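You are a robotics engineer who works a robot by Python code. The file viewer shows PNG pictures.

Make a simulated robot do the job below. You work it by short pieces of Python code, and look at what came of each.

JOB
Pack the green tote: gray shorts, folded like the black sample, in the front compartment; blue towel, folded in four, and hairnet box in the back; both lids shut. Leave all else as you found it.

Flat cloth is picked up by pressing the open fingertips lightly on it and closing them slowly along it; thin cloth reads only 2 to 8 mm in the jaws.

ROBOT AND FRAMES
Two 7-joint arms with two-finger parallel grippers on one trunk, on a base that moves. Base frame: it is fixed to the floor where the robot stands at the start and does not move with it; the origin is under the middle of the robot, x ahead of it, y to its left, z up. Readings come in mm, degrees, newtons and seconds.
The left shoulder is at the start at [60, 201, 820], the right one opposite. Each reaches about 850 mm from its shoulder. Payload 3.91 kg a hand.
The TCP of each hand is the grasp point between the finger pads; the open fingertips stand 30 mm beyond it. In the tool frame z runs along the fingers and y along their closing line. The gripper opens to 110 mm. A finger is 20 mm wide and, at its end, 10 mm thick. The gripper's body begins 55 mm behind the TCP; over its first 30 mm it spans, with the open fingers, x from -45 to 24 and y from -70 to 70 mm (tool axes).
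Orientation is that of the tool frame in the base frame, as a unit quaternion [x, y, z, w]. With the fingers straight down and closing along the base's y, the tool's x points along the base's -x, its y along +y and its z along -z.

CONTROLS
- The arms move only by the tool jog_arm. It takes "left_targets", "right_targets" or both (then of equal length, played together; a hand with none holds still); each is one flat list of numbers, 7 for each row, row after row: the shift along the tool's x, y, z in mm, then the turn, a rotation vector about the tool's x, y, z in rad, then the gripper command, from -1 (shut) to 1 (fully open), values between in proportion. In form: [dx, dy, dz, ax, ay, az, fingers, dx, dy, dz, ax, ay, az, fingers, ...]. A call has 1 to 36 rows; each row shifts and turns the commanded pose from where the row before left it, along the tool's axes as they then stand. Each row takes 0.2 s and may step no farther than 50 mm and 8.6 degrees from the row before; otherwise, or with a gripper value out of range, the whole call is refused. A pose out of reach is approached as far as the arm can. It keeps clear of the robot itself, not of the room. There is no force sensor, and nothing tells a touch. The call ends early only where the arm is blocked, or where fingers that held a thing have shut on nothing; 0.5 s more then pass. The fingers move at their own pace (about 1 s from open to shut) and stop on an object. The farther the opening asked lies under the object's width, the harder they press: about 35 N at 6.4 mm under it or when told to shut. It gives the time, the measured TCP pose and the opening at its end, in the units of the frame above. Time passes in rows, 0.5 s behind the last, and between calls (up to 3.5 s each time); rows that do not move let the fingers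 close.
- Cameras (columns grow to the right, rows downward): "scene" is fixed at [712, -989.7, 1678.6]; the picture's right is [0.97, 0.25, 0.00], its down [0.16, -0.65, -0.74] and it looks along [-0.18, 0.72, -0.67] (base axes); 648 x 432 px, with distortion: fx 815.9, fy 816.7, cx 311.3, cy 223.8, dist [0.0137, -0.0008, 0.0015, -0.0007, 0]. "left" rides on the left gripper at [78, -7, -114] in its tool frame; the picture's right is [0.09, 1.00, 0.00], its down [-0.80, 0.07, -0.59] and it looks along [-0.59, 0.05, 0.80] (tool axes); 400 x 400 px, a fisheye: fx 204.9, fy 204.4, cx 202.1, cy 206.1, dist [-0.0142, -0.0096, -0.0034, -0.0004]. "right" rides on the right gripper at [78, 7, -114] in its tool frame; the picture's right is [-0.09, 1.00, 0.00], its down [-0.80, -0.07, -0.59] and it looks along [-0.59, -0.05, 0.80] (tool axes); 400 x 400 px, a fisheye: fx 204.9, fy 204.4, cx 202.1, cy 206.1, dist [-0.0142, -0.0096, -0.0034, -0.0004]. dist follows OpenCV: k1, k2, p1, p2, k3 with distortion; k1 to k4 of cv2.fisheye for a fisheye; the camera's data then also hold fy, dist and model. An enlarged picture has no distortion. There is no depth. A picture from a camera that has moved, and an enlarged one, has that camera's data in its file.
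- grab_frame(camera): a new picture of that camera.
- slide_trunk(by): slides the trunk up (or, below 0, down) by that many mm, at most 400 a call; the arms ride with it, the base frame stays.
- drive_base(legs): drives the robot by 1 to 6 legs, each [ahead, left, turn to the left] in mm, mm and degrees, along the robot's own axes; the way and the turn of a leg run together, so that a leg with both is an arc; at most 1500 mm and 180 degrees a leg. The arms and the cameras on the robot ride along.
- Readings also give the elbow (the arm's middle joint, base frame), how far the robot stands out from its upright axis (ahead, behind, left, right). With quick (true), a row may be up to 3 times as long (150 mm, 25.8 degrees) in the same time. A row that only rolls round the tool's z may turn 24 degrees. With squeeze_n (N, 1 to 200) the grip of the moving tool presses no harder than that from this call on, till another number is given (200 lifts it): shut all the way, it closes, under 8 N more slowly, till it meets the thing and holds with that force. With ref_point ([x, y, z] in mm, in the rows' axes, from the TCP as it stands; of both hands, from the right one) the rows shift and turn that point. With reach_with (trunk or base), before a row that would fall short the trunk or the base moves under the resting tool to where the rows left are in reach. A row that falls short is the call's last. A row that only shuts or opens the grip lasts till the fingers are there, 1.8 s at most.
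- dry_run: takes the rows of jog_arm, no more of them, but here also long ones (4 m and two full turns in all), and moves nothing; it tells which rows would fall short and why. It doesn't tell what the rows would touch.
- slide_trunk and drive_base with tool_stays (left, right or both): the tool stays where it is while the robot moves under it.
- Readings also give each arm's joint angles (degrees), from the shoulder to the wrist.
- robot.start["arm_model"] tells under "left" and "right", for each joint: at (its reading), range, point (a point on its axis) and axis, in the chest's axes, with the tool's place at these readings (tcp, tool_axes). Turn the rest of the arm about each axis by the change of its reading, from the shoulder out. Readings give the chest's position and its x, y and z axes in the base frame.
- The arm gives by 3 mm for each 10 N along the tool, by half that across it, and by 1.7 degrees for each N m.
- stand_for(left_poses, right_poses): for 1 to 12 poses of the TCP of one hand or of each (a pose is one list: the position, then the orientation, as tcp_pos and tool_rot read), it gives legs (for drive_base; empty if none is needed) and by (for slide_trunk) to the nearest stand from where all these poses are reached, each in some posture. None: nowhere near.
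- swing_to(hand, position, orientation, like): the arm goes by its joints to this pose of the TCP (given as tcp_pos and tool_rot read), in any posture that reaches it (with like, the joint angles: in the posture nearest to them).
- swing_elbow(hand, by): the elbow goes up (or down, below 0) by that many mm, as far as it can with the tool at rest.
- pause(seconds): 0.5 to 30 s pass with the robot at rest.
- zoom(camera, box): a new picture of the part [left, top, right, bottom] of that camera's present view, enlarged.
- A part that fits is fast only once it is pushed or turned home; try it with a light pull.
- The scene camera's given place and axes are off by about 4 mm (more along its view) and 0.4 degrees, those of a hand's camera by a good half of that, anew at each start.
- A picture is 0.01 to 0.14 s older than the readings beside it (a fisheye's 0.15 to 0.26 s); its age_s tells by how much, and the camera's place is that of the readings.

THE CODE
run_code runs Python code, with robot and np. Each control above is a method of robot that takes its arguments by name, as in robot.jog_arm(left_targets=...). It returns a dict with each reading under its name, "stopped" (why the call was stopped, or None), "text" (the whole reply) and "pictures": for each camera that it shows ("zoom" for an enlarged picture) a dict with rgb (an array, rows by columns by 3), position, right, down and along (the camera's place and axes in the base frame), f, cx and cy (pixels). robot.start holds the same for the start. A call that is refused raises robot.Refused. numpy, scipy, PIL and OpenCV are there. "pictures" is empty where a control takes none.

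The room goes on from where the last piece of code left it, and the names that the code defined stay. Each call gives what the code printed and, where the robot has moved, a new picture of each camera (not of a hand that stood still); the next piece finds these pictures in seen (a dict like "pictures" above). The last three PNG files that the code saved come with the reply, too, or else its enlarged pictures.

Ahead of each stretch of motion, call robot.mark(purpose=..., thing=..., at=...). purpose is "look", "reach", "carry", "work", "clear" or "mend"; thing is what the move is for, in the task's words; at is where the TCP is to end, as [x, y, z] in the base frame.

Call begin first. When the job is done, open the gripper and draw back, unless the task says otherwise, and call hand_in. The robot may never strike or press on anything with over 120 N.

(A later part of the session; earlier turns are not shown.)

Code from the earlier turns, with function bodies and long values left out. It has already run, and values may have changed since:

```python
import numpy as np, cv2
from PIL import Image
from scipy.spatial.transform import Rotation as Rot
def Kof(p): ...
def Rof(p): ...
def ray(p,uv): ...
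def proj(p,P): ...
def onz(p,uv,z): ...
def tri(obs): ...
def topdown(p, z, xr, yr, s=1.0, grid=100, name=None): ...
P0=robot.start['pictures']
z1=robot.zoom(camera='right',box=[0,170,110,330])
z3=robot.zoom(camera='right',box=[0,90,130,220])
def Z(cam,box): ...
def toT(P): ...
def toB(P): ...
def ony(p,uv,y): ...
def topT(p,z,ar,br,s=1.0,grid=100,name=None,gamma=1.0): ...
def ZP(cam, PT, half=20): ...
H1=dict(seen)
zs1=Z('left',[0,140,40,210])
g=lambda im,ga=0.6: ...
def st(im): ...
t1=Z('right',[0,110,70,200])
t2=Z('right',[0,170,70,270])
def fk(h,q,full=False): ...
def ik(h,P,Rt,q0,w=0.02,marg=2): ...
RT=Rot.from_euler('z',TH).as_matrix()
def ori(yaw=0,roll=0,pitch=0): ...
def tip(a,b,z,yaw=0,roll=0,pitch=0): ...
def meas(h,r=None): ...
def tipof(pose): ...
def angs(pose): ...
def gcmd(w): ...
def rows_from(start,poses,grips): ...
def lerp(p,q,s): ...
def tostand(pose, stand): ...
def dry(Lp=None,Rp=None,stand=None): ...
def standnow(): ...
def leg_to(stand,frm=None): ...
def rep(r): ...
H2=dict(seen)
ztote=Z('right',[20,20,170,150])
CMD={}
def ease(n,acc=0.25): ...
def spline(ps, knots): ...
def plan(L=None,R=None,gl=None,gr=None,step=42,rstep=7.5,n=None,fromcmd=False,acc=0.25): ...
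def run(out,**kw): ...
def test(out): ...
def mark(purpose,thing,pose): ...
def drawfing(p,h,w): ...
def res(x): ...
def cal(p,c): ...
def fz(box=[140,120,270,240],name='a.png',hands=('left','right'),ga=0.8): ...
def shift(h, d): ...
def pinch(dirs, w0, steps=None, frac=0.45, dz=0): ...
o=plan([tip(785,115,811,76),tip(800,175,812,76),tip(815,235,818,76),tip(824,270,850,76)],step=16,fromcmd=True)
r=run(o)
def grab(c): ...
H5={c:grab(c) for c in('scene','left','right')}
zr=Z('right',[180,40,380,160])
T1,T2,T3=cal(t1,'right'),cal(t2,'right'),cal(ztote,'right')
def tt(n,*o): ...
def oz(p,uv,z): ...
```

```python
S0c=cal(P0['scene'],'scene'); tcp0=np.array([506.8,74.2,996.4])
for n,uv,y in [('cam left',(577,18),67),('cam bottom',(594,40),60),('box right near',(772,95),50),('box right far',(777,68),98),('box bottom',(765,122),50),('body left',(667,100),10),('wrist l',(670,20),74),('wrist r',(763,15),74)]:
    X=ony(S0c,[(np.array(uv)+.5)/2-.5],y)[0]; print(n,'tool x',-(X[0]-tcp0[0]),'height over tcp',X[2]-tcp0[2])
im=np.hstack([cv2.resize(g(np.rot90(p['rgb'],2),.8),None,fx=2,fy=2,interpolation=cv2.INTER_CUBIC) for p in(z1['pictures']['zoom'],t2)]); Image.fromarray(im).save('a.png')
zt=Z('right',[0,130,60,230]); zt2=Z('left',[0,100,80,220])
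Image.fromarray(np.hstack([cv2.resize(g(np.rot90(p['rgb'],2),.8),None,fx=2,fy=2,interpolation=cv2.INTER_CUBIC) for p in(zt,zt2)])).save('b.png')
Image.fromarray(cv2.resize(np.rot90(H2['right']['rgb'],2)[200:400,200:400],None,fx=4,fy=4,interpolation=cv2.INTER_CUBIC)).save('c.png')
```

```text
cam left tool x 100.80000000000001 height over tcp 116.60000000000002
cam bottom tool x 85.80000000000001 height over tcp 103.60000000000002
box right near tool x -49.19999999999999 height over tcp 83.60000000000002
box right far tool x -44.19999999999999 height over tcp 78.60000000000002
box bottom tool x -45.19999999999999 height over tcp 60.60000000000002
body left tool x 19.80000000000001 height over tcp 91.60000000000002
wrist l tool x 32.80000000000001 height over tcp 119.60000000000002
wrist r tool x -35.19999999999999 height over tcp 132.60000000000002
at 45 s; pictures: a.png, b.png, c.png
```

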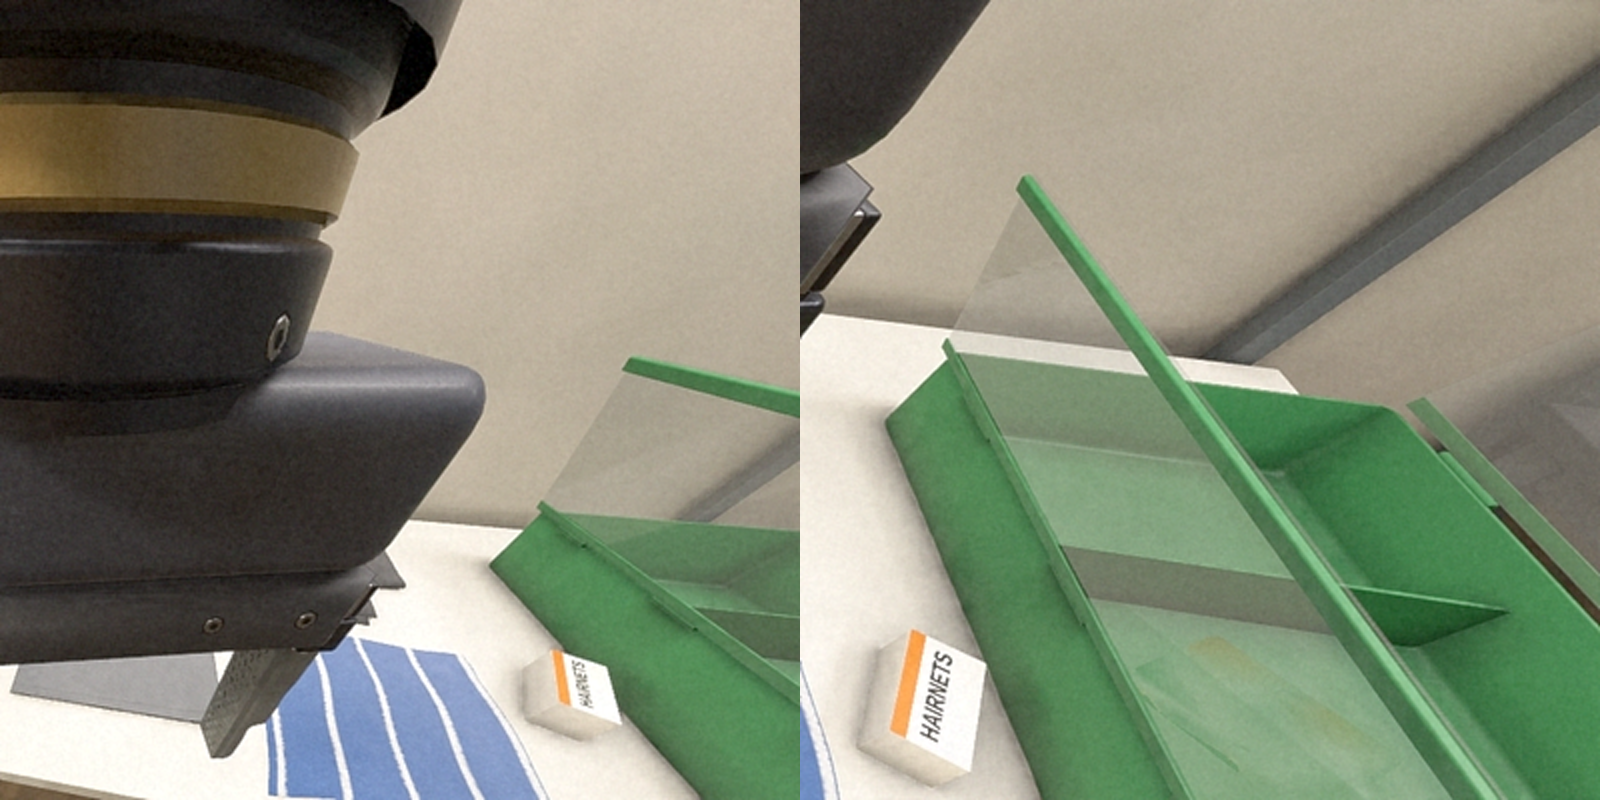

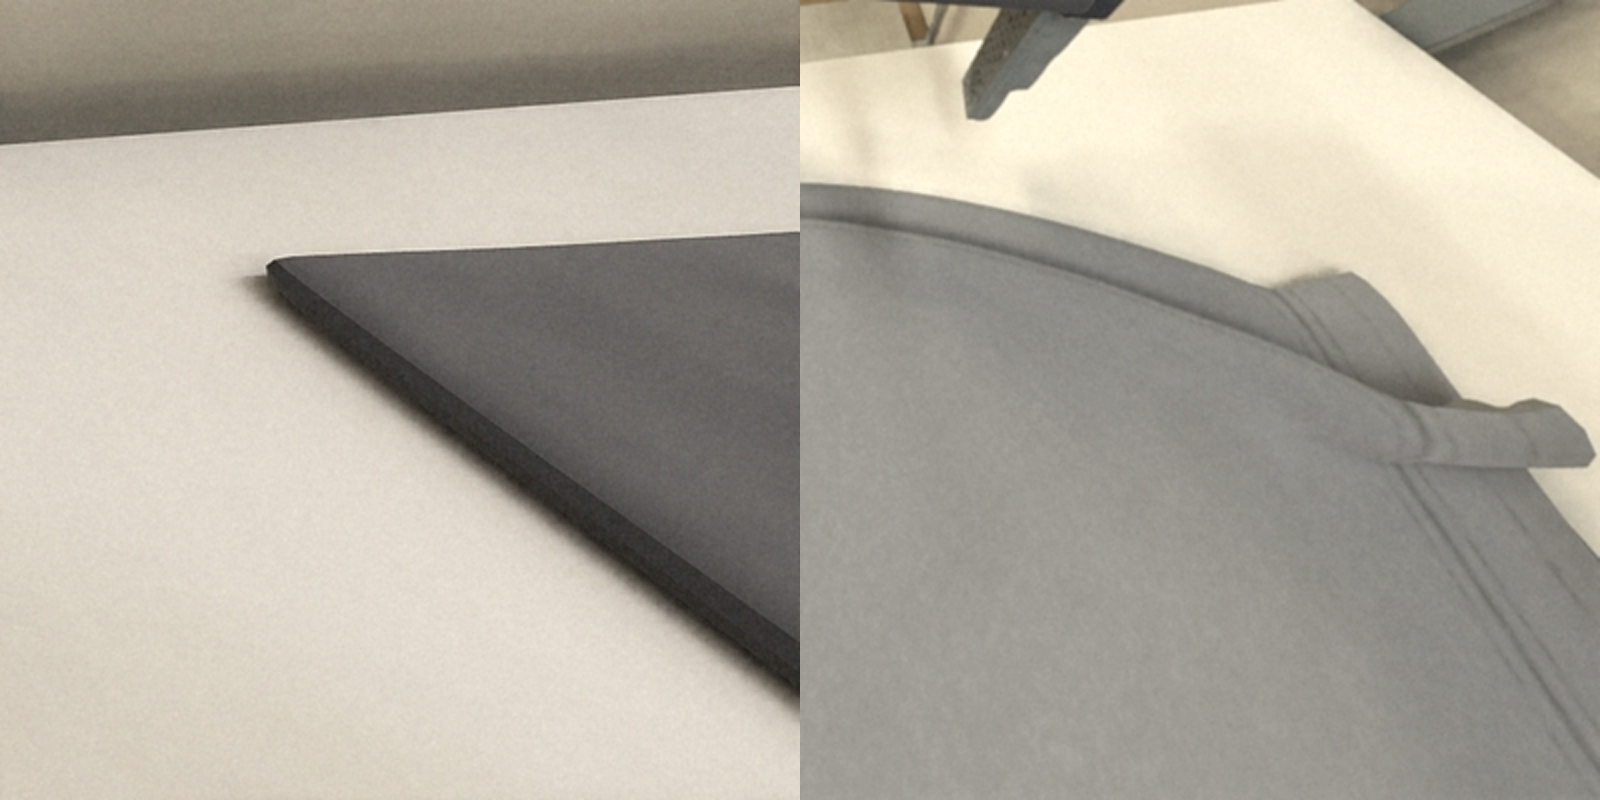

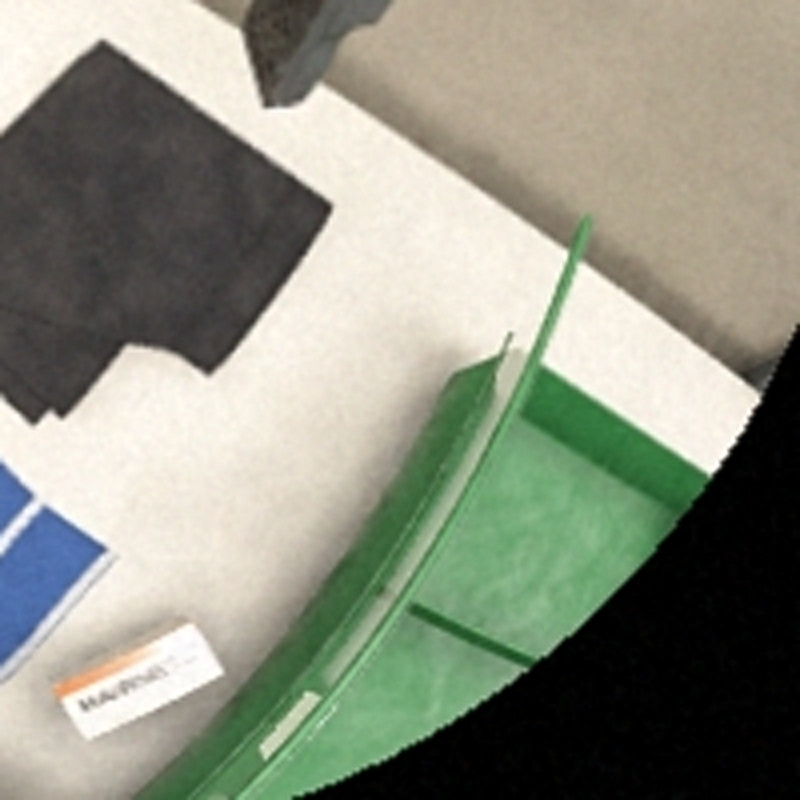

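```python
Lg=tip(767,213,804,90,0,-6); Rg=tip(767,-8,804,-90,0,-6)
o=plan([tip(785,232,865,86,0,-4),tip(767,213,825,90,0,-6),Lg],[tip(800,-15,880,-75,0,-3),tip(767,-8,825,-90,0,-6),Rg],gl=lambda s:max(62,110-s*90),gr=62,step=32,fromcmd=True,acc=0.35); test(o)
for h in('left','right'):
    q=np.array(r[h+'_joint angles'],float); x,y,hd=r['robot x, y, heading']; Rn=Rot.from_euler('z',hd,degrees=True).as_matrix(); cp=np.array(r['chest position'])
    for P,Rm in o[h][2]: q,e=ik(h,Rn.T@(P-cp),Rn.T@Rm,q)
    print(h,q.round(),round(e,1))
```

```text
dry 16 every row is in reach
left [-24.  77. -14.  60.   0.  53.  65.] 0.0
right [-13.  51. -19. 117.  -8.  10. 143.] 0.0
at 45 s; pictures: scene
```

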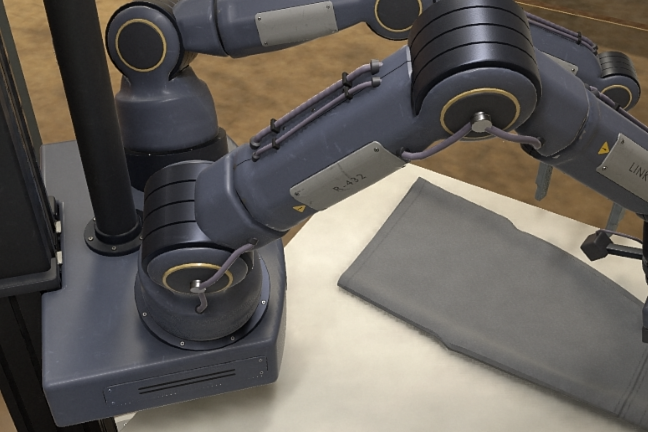

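```python
mark('reach','gray shorts',Lg); r=run(o)
ps=fz([90,70,320,250],'a.png',ga=0.7)
```

```text
rows 16
t 48.4 stopped None stand (np.float64(356.1), np.float64(-182.5), np.float64(44.8)) chest z 1121.1
left tip [766.1 213.4 805.2] ang [89.9 -0.1 -6. ] w 62.3 q [-23.8, 77.1, -13.9, 59.8, 0.2, 52.8, 64.9] elb [ 538.  152. 1238.]
right tip [766.5  -6.3 806.8] ang [-90.2   0.4  -6.3] w 61.6 q [-13.4, 50.8, -19.0, 117.2, -8.6, 9.2, 144.4] elb [ 732. -108. 1343.]
left meas-cmd [-0.9  0.4  1.2]
right meas-cmd [-0.5  1.7  2.8]
at 48 s; pictures: scene, right, left, a.png
```

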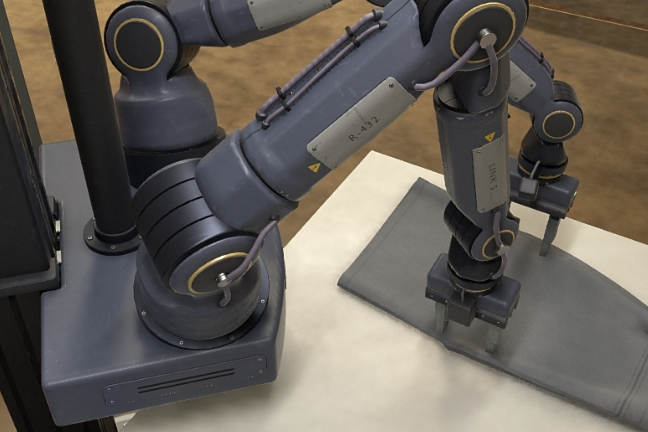

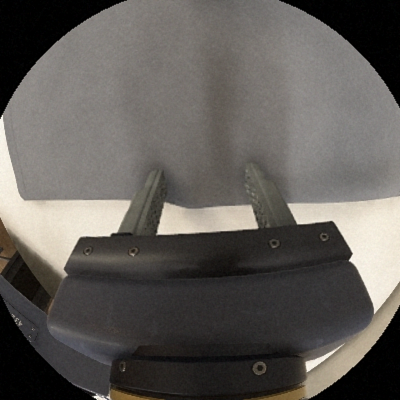

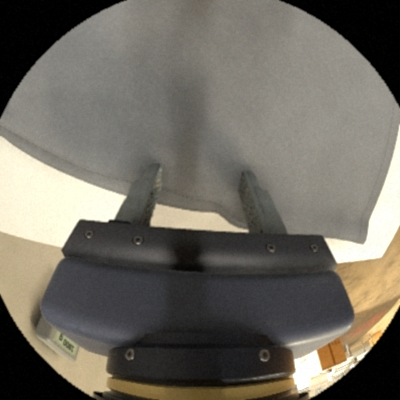

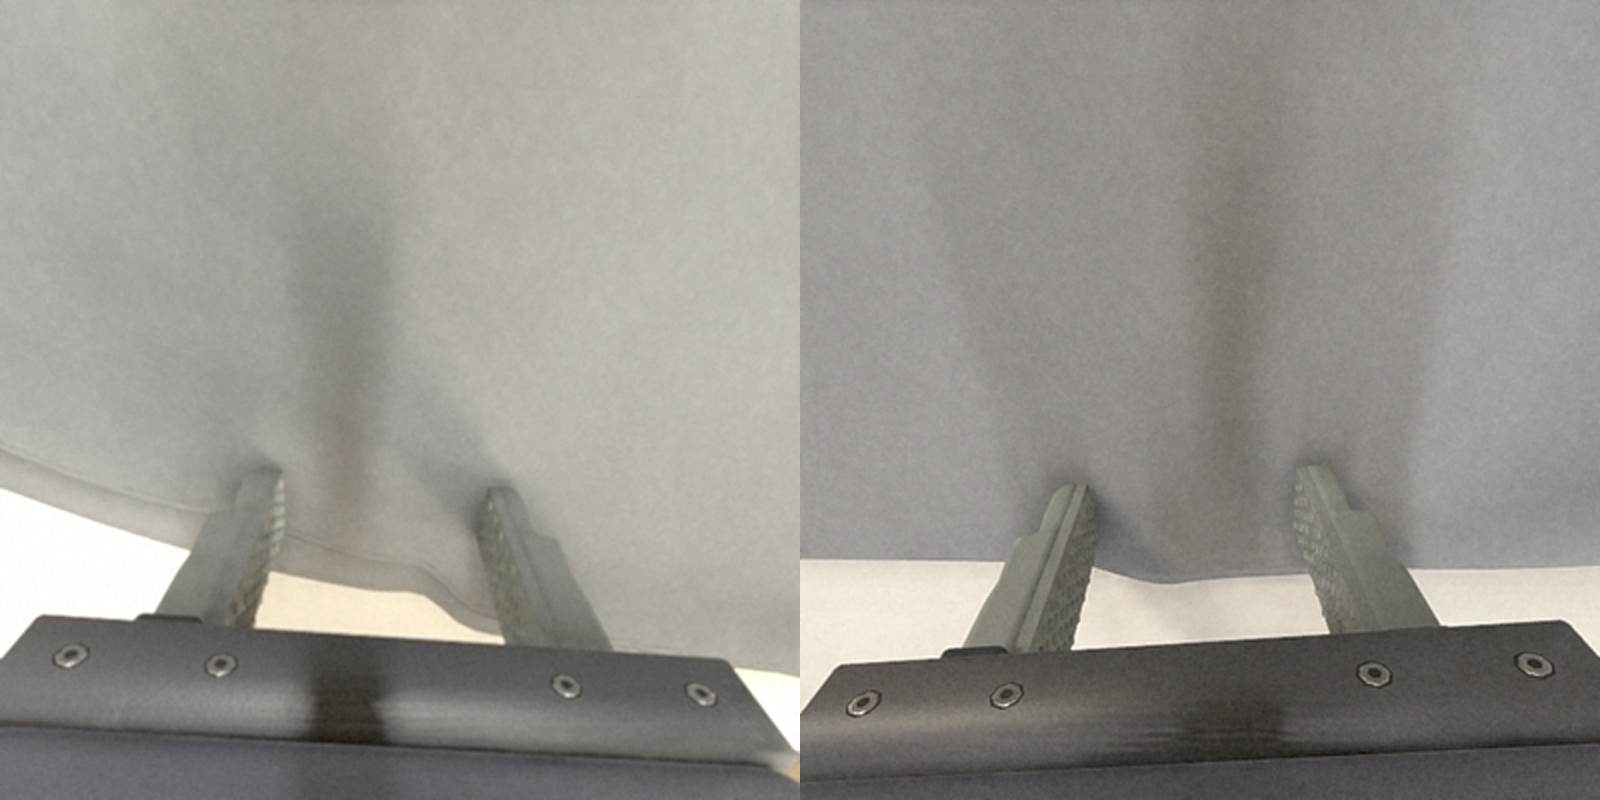

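```python
mark('work','gray shorts',Lg)
ws=[57,52,47,42,37,32,27,22,16,0,0,0]
o={h:(rows_from(CMD[h],[shift(h,[0,0,dz])]*len(ws),[gcmd(w) for w in ws]),0,[shift(h,[0,0,dz])]*len(ws)) for h,dz in(('left',-1),('right',0))}
r=run(o)
ps=fz([90,70,320,250],'a.png',ga=0.7)
zz=Z('scene',[390,180,620,400]); Image.fromarray(cv2.resize(g(zz['rgb'],0.8),None,fx=2,fy=2,interpolation=cv2.INTER_CUBIC)).save('b.png')
```

```text
rows 12
t 53.0 stopped None stand (np.float64(356.2), np.float64(-182.6), np.float64(44.8)) chest z 1120.9
left tip [767.1 212.4 805.7] ang [90.2 -0.2 -6.2] w 7.4 q [-23.7, 77.1, -13.8, 59.6, 0.4, 52.9, 65.1] elb [ 538.  152. 1238.]
right tip [765.3  -7.1 805.8] ang [-90.    0.   -6.1] w 10.8 q [-13.2, 50.9, -18.7, 117.1, -8.4, 9.5, 144.1] elb [ 733. -108. 1342.]
left meas-cmd [ 0.1 -0.6  2.7]
right meas-cmd [-1.7  0.9  1.8]
at 53 s; pictures: scene, right, left, a.png, b.png
```

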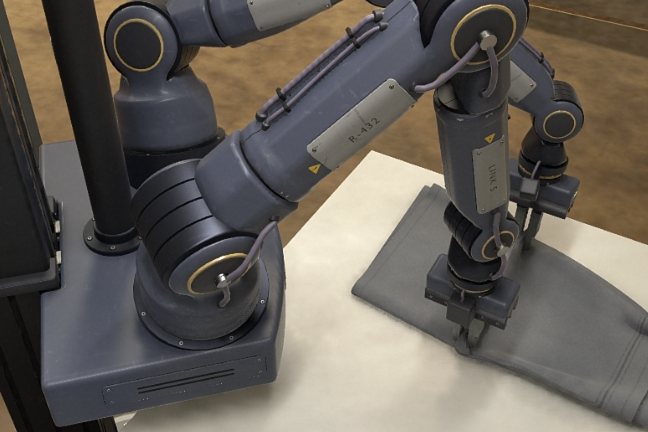

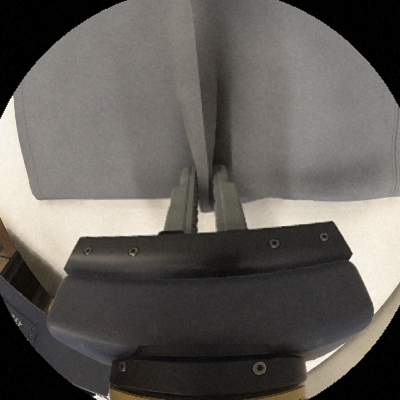

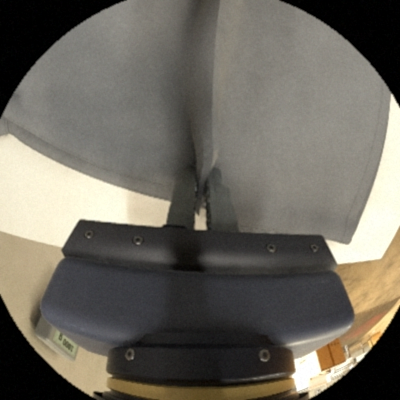

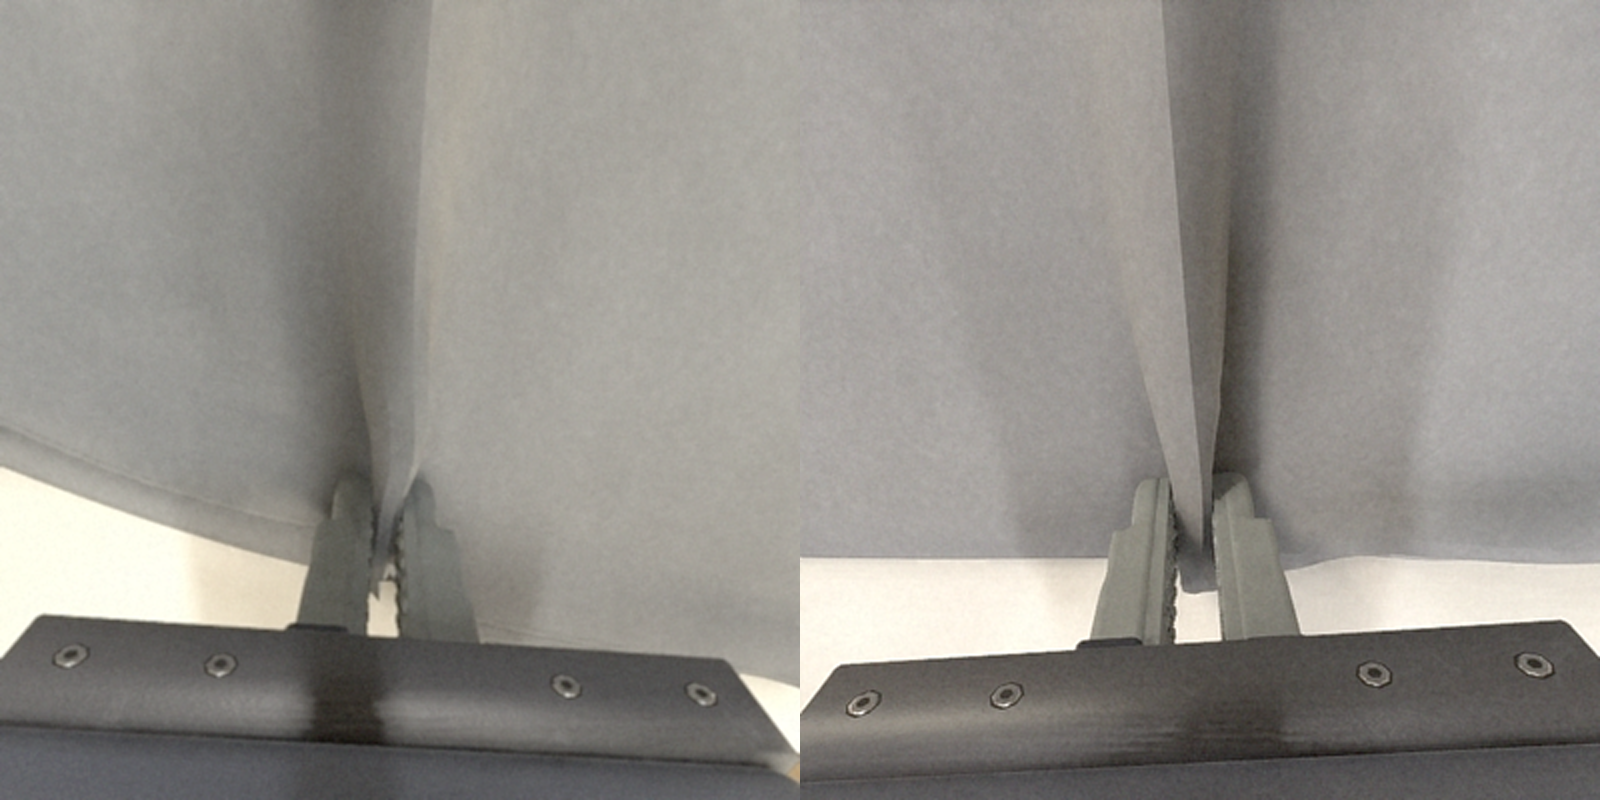

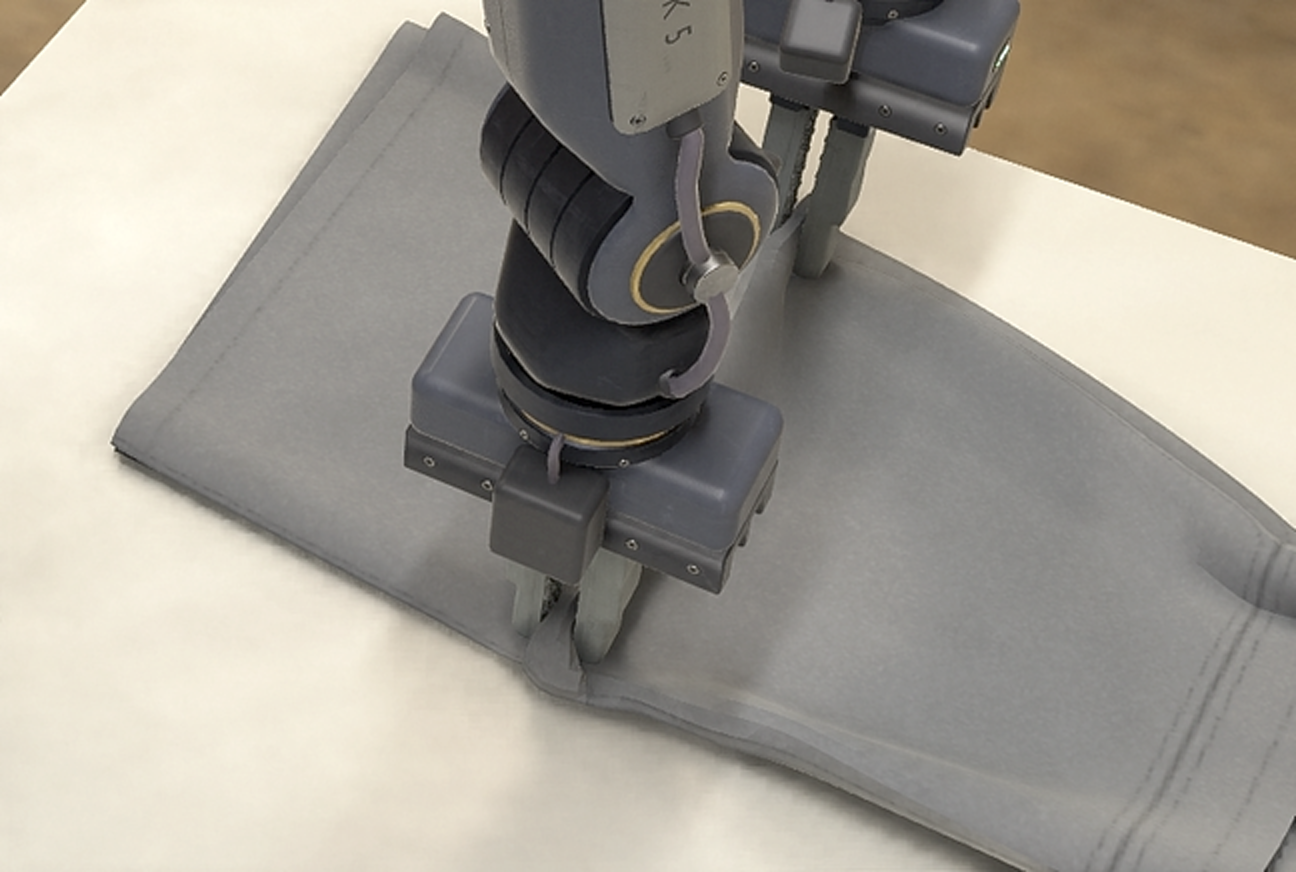

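```python
H6={c:grab(c) for c in('scene','left','right')}
zl1=cal(Z('left',[290,60,400,260]),'left'); zl2=cal(Z('left',[0,60,110,200]),'left')
Image.fromarray(np.hstack([topT(p,804,(520,1080),(-80,320),1.5,grid=50) for p in(H6['left'],H6['right'],H6['scene'])])).save('c.png')
za_=Z('left',[175,150,225,230]); zb_=Z('right',[180,150,230,230]); zc_=Z('scene',[445,325,490,370])
Image.fromarray(np.hstack([cv2.resize(g(p['rgb'],.7),(600,600),interpolation=cv2.INTER_CUBIC) for p in(za_,zb_)]+[cv2.resize(g(zc_['rgb'],.7),(900,600))])).save('a.png')
```

```text
at 53 s; pictures: c.png
```

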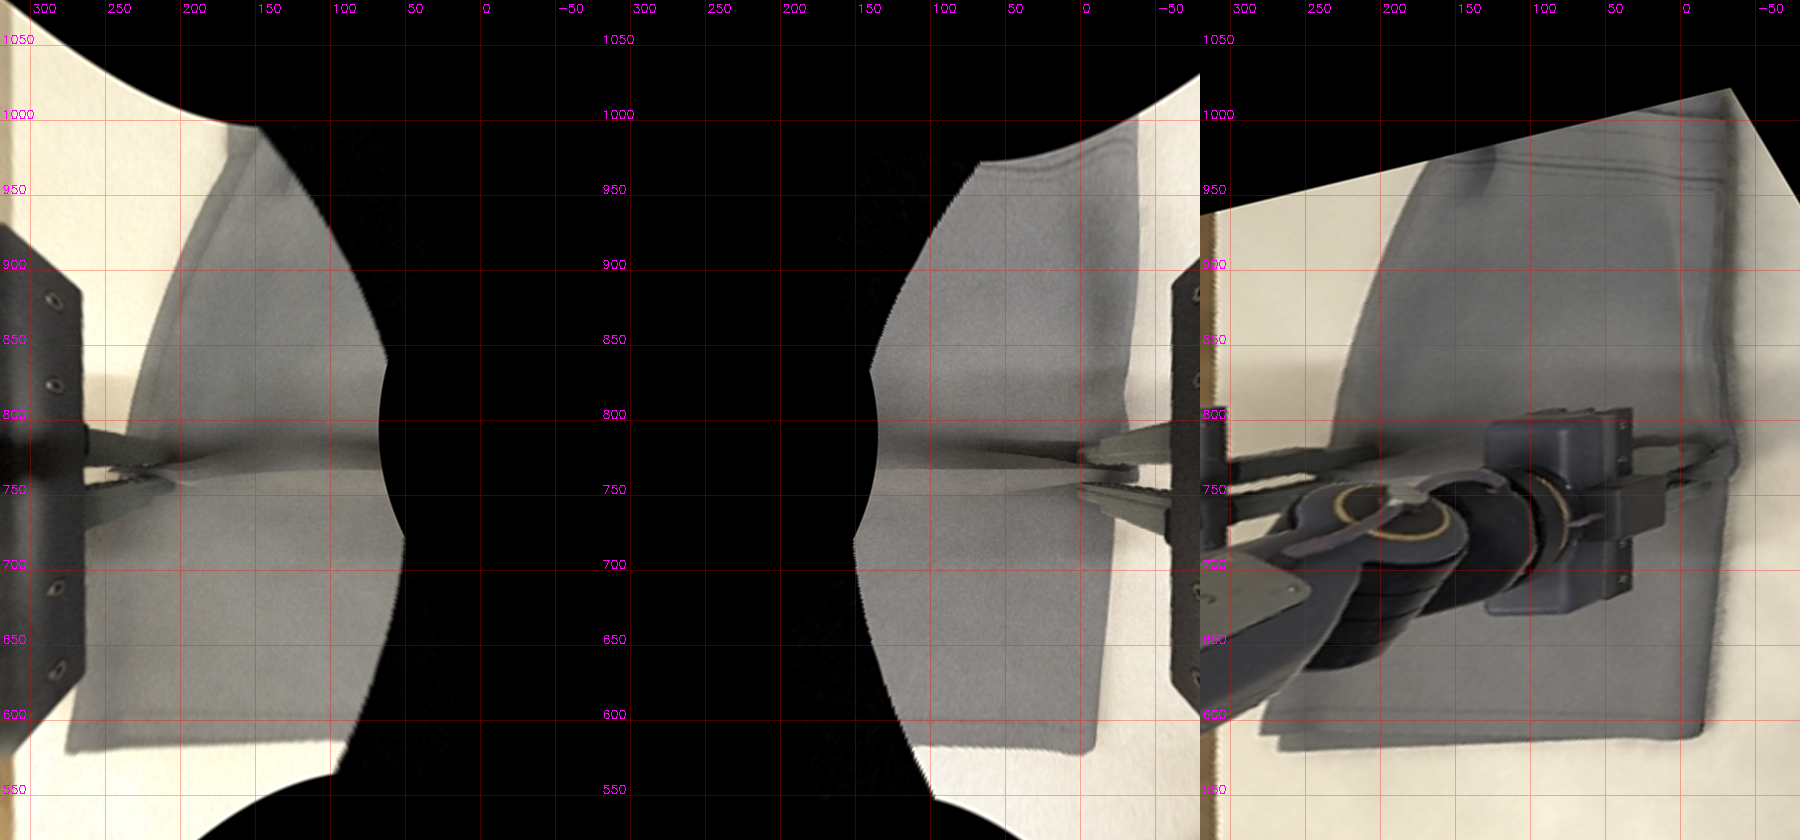

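View /workdir/runs/start0/a.png

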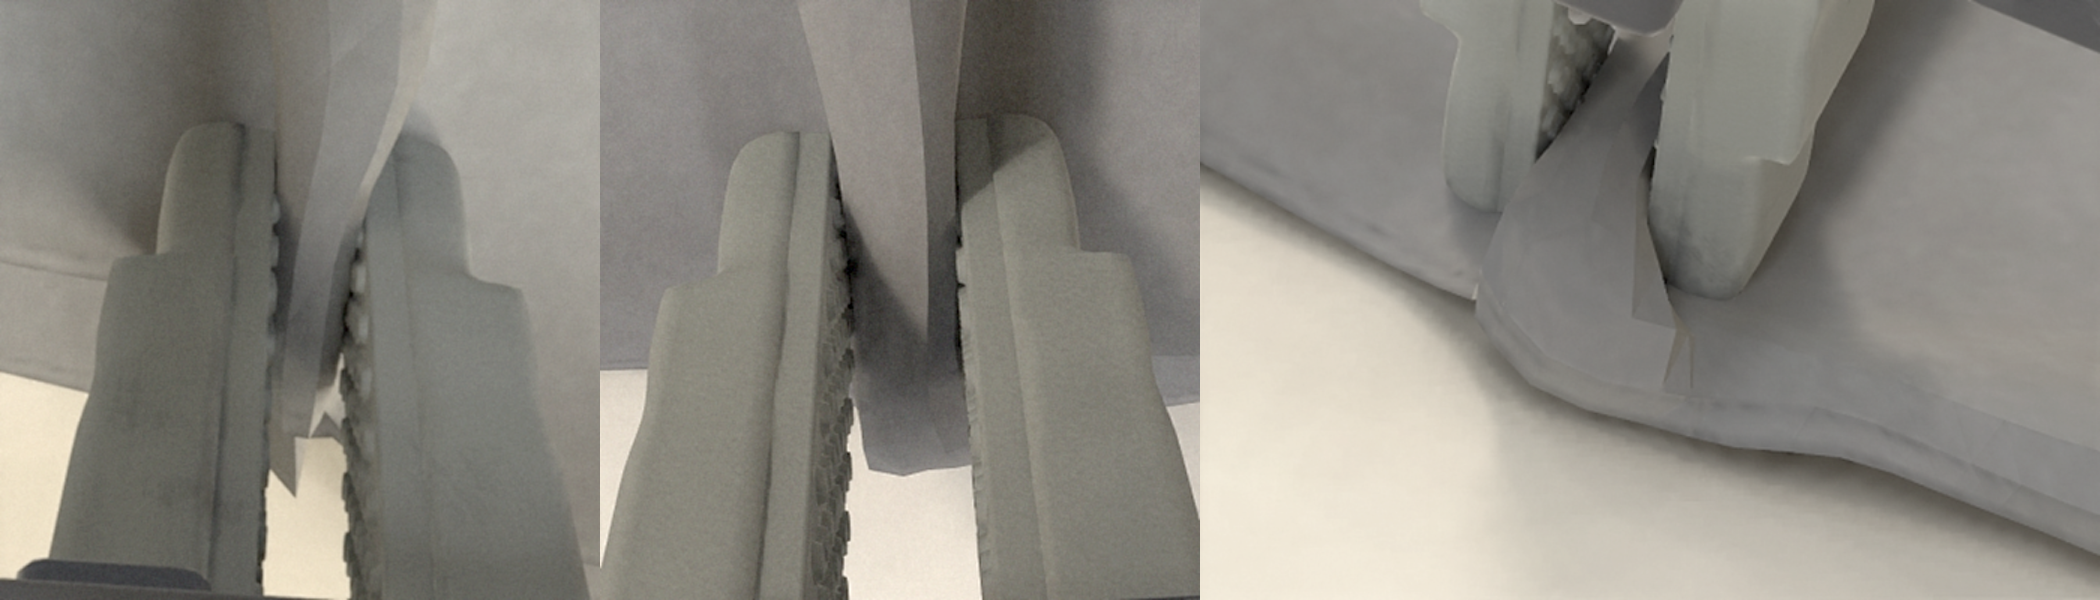

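```python
o=plan([shift('left',[0,0,63])],[shift('right',[0,0,63])],step=13,fromcmd=True)
mark('carry','gray shorts',o['left'][2][-1]); r=run(o)
ps=fz([40,60,370,260],'a1.png',ga=0.7)
zz=Z('scene',[340,170,648,432]); Image.fromarray(cv2.resize(g(zz['rgb'],0.8),None,fx=2,fy=2,interpolation=cv2.INTER_CUBIC)).save('b1.png')
```

```text
rows 6
t 55.3 stopped None stand (np.float64(356.2), np.float64(-182.6), np.float64(44.8)) chest z 1120.2
left tip [765.4 212.9 864.8] ang [90.1 -0.1 -6.1] w 7.0 q [-25.3, 69.9, -12.8, 62.3, -1.4, 57.6, 66.6] elb [ 520.  149. 1276.]
right tip [766.8  -7.7 866.4] ang [-89.9   0.   -6.1] w 10.8 q [-16.9, 40.0, -19.4, 119.0, -11.0, 19.0, 146.6] elb [ 709. -150. 1385.]
left meas-cmd [-1.6 -0.1 -1.2]
right meas-cmd [-0.2  0.3 -0.6]
at 55 s; pictures: scene, right, left, a1.png, b1.png
```

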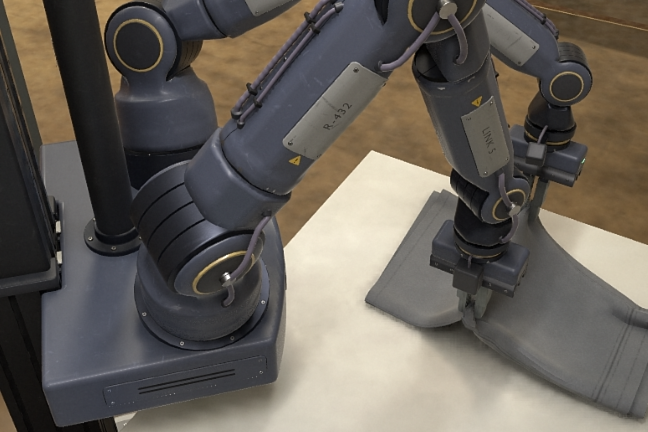

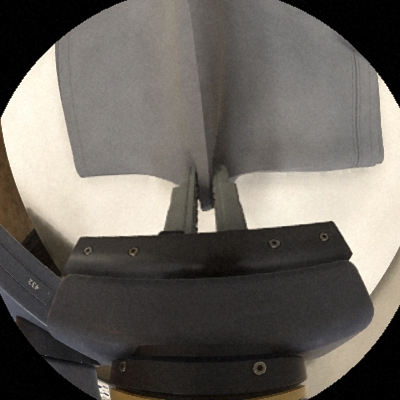

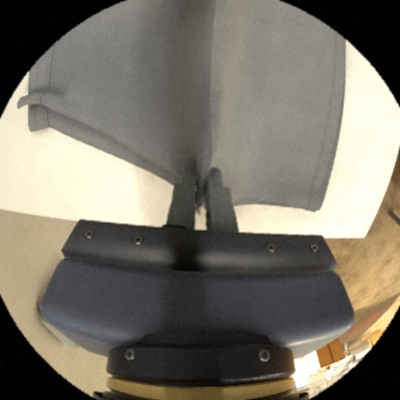

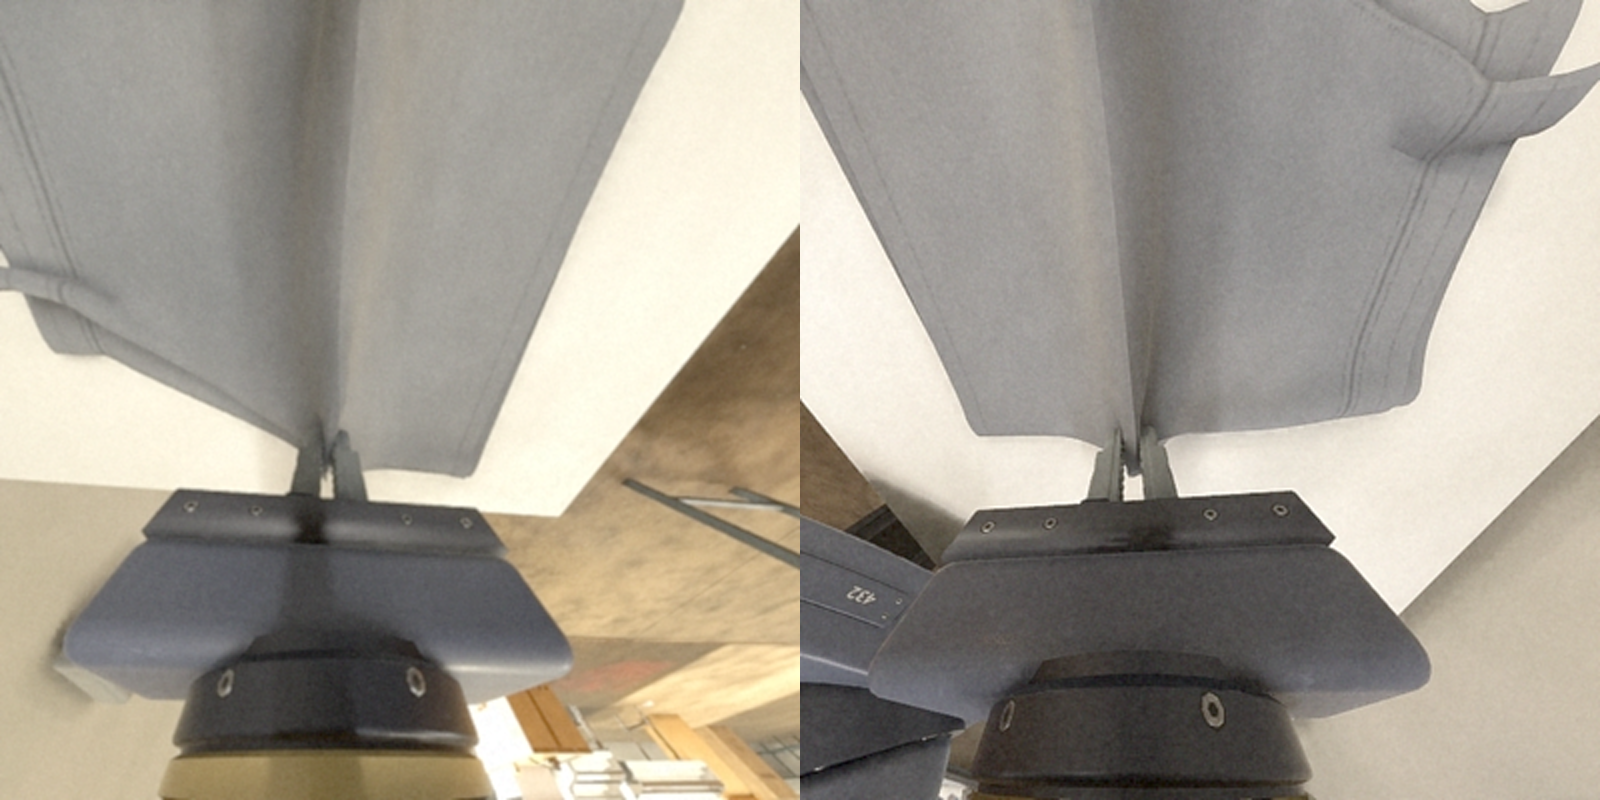

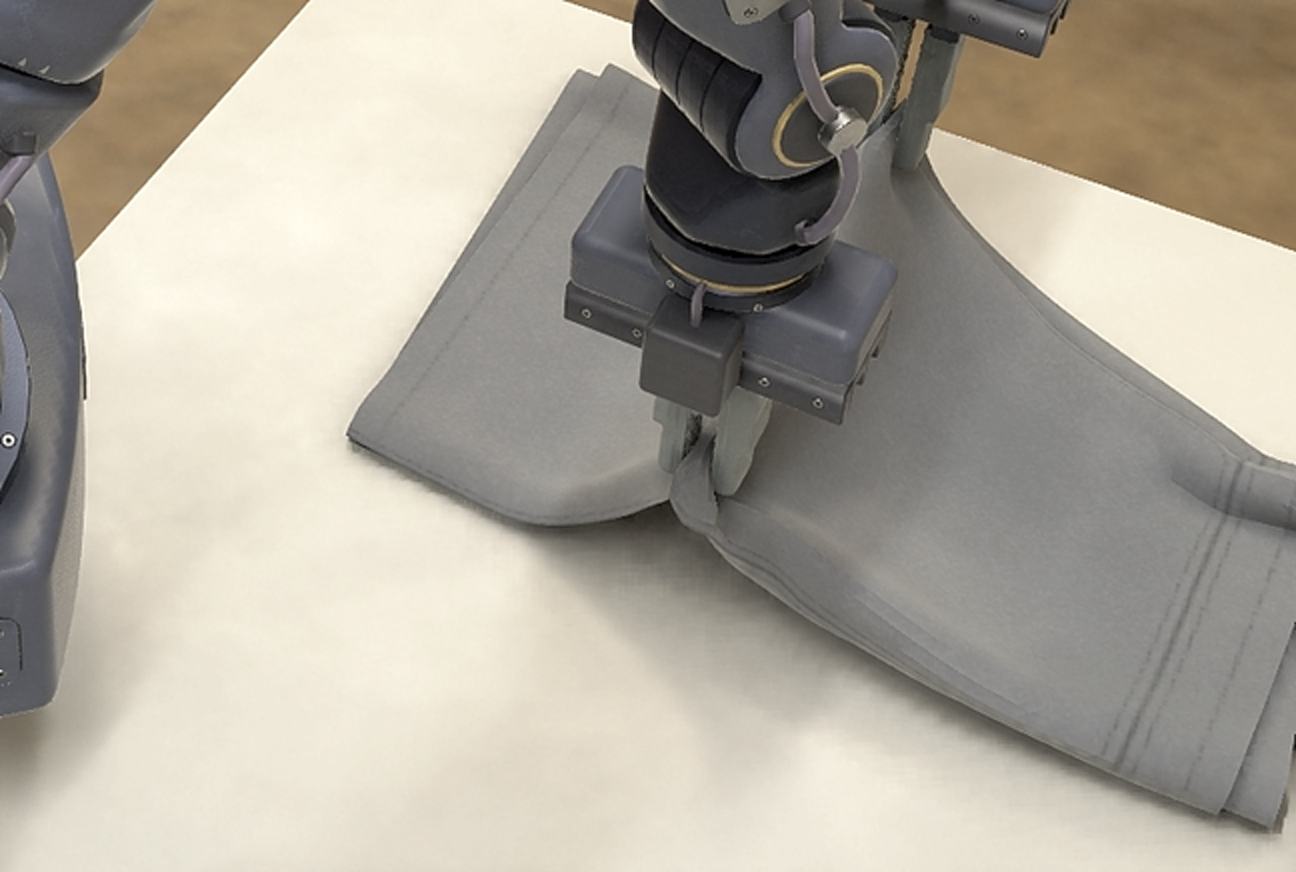

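```python
def rtip(x,y,z,yaw=0,roll=0,pitch=0,stand=None):
    s=stand or standnow(); c,n=np.cos(np.radians(s[2])),np.sin(np.radians(s[2]))
    return tip(s[0]+c*x-n*y,s[1]+n*x+c*y,z,yaw+s[2],roll,pitch)
Lt=rtip(410,89,1205,90,0,-6); Rt=rtip(410,-130,1205,-90,0,-6)
def pair(ca,cb,z,psi,half=109.5,roll=0):
    d=np.array([-np.sin(np.radians(psi)),np.cos(np.radians(psi))])*half
    return tip(ca+d[0],cb+d[1],z,90+psi,roll,-6),tip(ca-d[0],cb-d[1],z,-90+psi,-roll,-6)
cm=(tipof(Lt)+tipof(Rt))/2; print(cm)
W=[pair(767,102.5,960,0),pair(765,102.5,1070,0),pair(740,102,1140,12),pair(700,100,1185,29),(Lt,Rt)]
o=plan([w[0] for w in W],[w[1] for w in W],step=26,rstep=5,fromcmd=True); test(o)
print([round(np.linalg.norm(tipof(a)-tipof(b))) for a,b in zip(o['left'][2],o['right'][2])])
mark('carry','gray shorts',Lt); r=run(o)
```

```text
[ 661.56900328   91.75382599 1205.        ]
dry 21 every row is in reach
[221, 220, 220, 220, 219, 219, 219, 219, 219, 219, 219, 219, 219, 219, 219, 219, 219, 219, 219, 219, 219]
rows 21
t 60.1 stopped None stand (np.float64(356.1), np.float64(-182.5), np.float64(44.8)) chest z 1120.2
left tip [ 582.8  170.2 1203.5] ang [ 1.349e+02  1.000e-01 -6.100e+00] w 6.8 q [-48.7, 16.5, -24.7, 85.6, -5.9, 85.2, 115.2] elb [ 269.   84. 1450.]
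right tip [ 737.7   14.6 1203.7] ang [-45.4  -0.3  -6.1] w 10.4 q [-34.8, 11.6, -13.9, 87.4, -10.2, 86.6, 112.6] elb [ 634. -292. 1445.]
left meas-cmd [-1.6  0.7 -1.5]
right meas-cmd [-1.   0.5 -1.3]
at 60 s; pictures: scene, right, left
```

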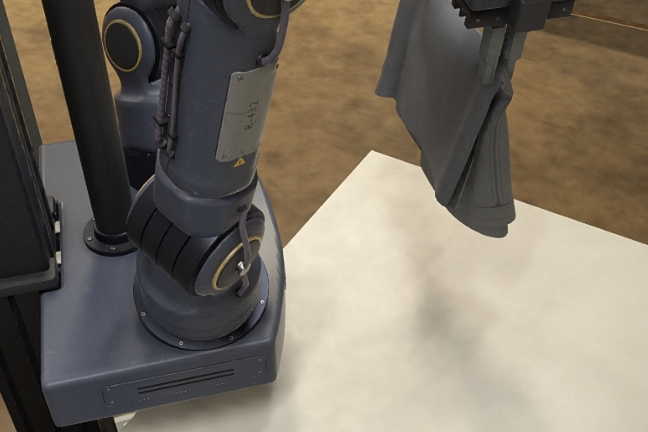

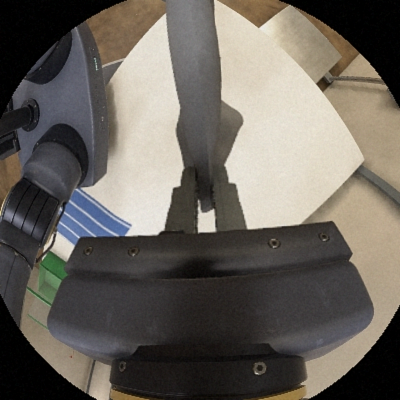

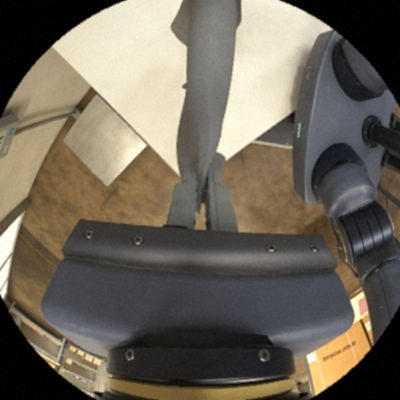

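```python
zz=Z('scene',[350,0,560,250]); Image.fromarray(cv2.resize(g(zz['rgb'],0.7),None,fx=2,fy=2,interpolation=cv2.INTER_CUBIC)).save('b2.png')
ps=fz([130,20,290,230],'a2.png',ga=0.7)
Sc=cal(seen['scene'],'scene'); s=standnow(); nrm=RT@np.array([np.cos(np.radians(s[2])),np.sin(np.radians(s[2])),0]); Pm=toB(cm)
for n_,uv in [('waist low',(500,237)),('hem inner',(445,203)),('hem outer',(376,92))]:
    for off in(-20,0,30):
        d=ray(Sc,[uv])[0]; t=((Pm-Sc['position'])@nrm+off)/(d@nrm); print(n_,off,toT(Sc['position']+t*d).round())
```

```text
waist low -20 [ 804.  -80. 1068.]
waist low 0 [ 795.  -43. 1034.]
waist low 30 [782.  13. 983.]
hem inner -20 [702.  23. 997.]
hem inner 0 [687.  66. 959.]
hem inner 30 [666. 130. 902.]
hem outer -20 [496. 230. 982.]
hem outer 0 [471. 284. 943.]
hem outer 30 [432. 366. 885.]
at 63 s; pictures: b2.png, a2.png
```

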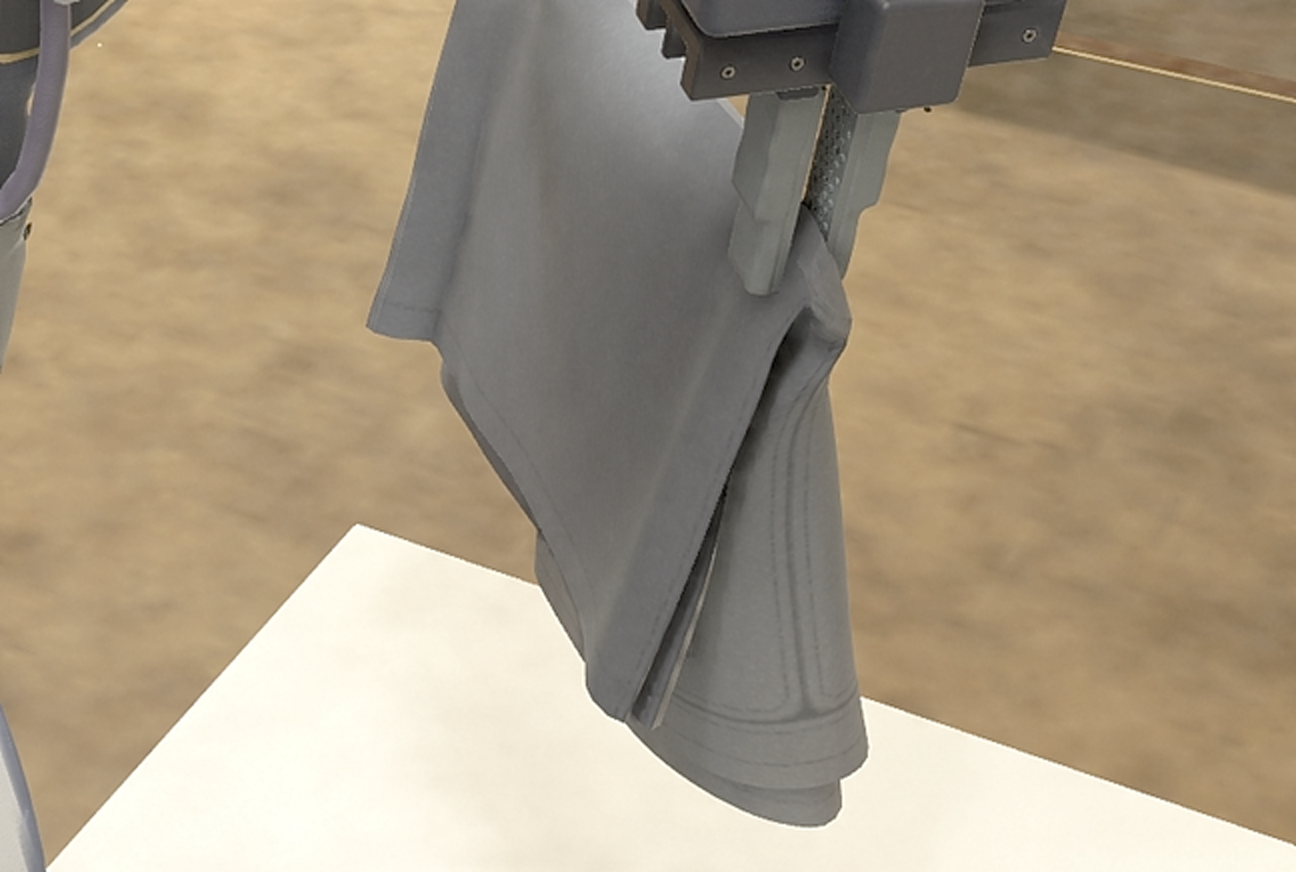

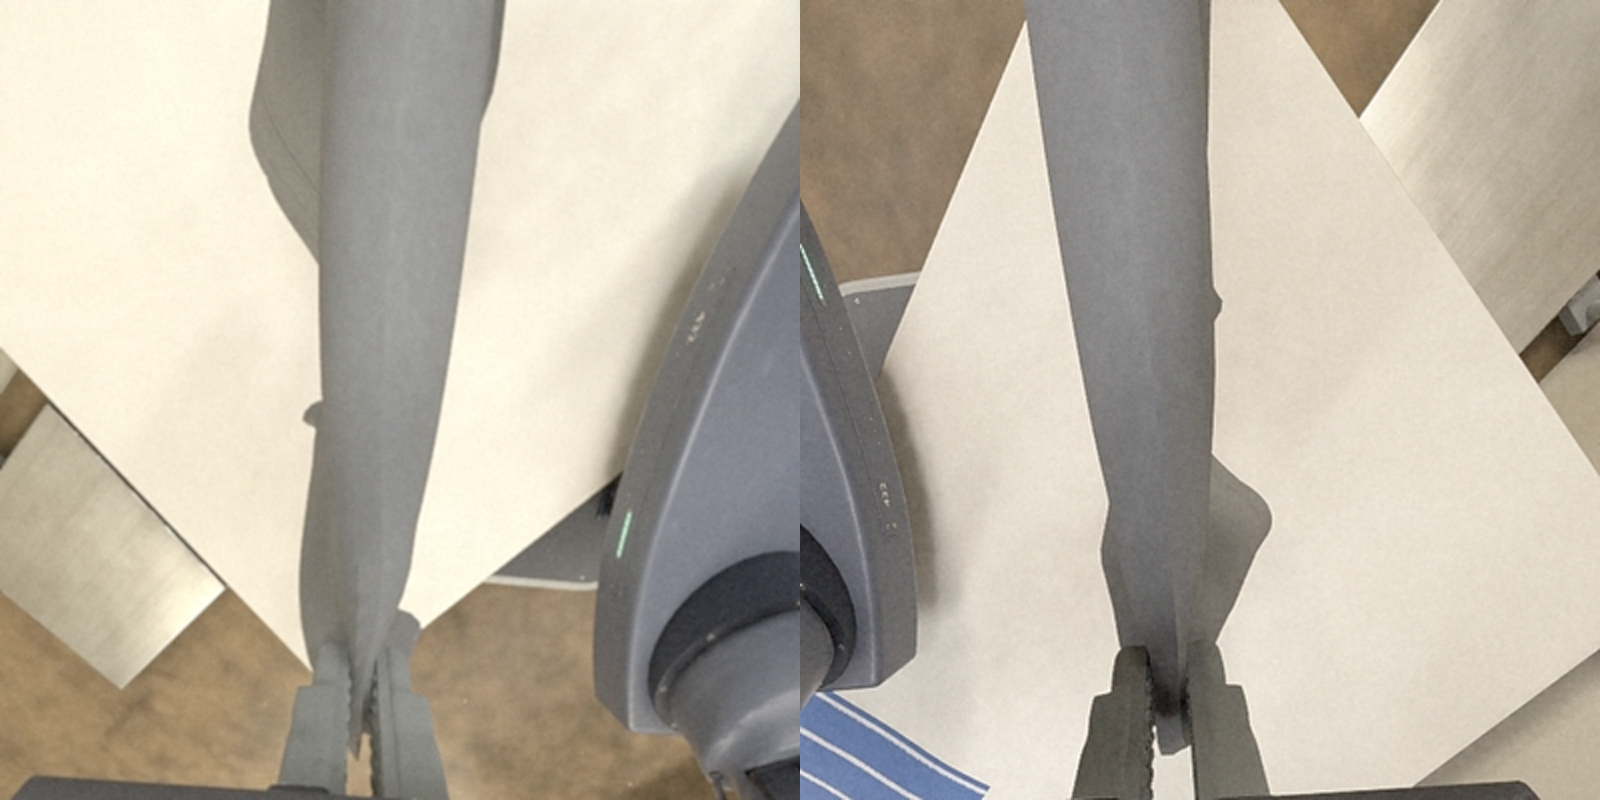

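```python
ims=[topT(p,0,(-900,700),(-2000,400),0.33,grid=200) for p in(H1['right'],t1,zs1 if False else z3['pictures']['zoom'],seen['right'],H2['right'],H6['right'])]
Image.fromarray(np.vstack([np.hstack(ims[:2]),np.hstack(ims[2:4])])).save('f.png')
za_=Z('right',[0,150,60,330]); zb_=Z('left',[340,150,400,330])
Image.fromarray(np.hstack([cv2.resize(g(p['rgb'],.8),None,fx=2,fy=2) for p in(za_,zb_)])).save('f2.png')
```

```text
at 63 s; pictures: f.png, f2.png
```

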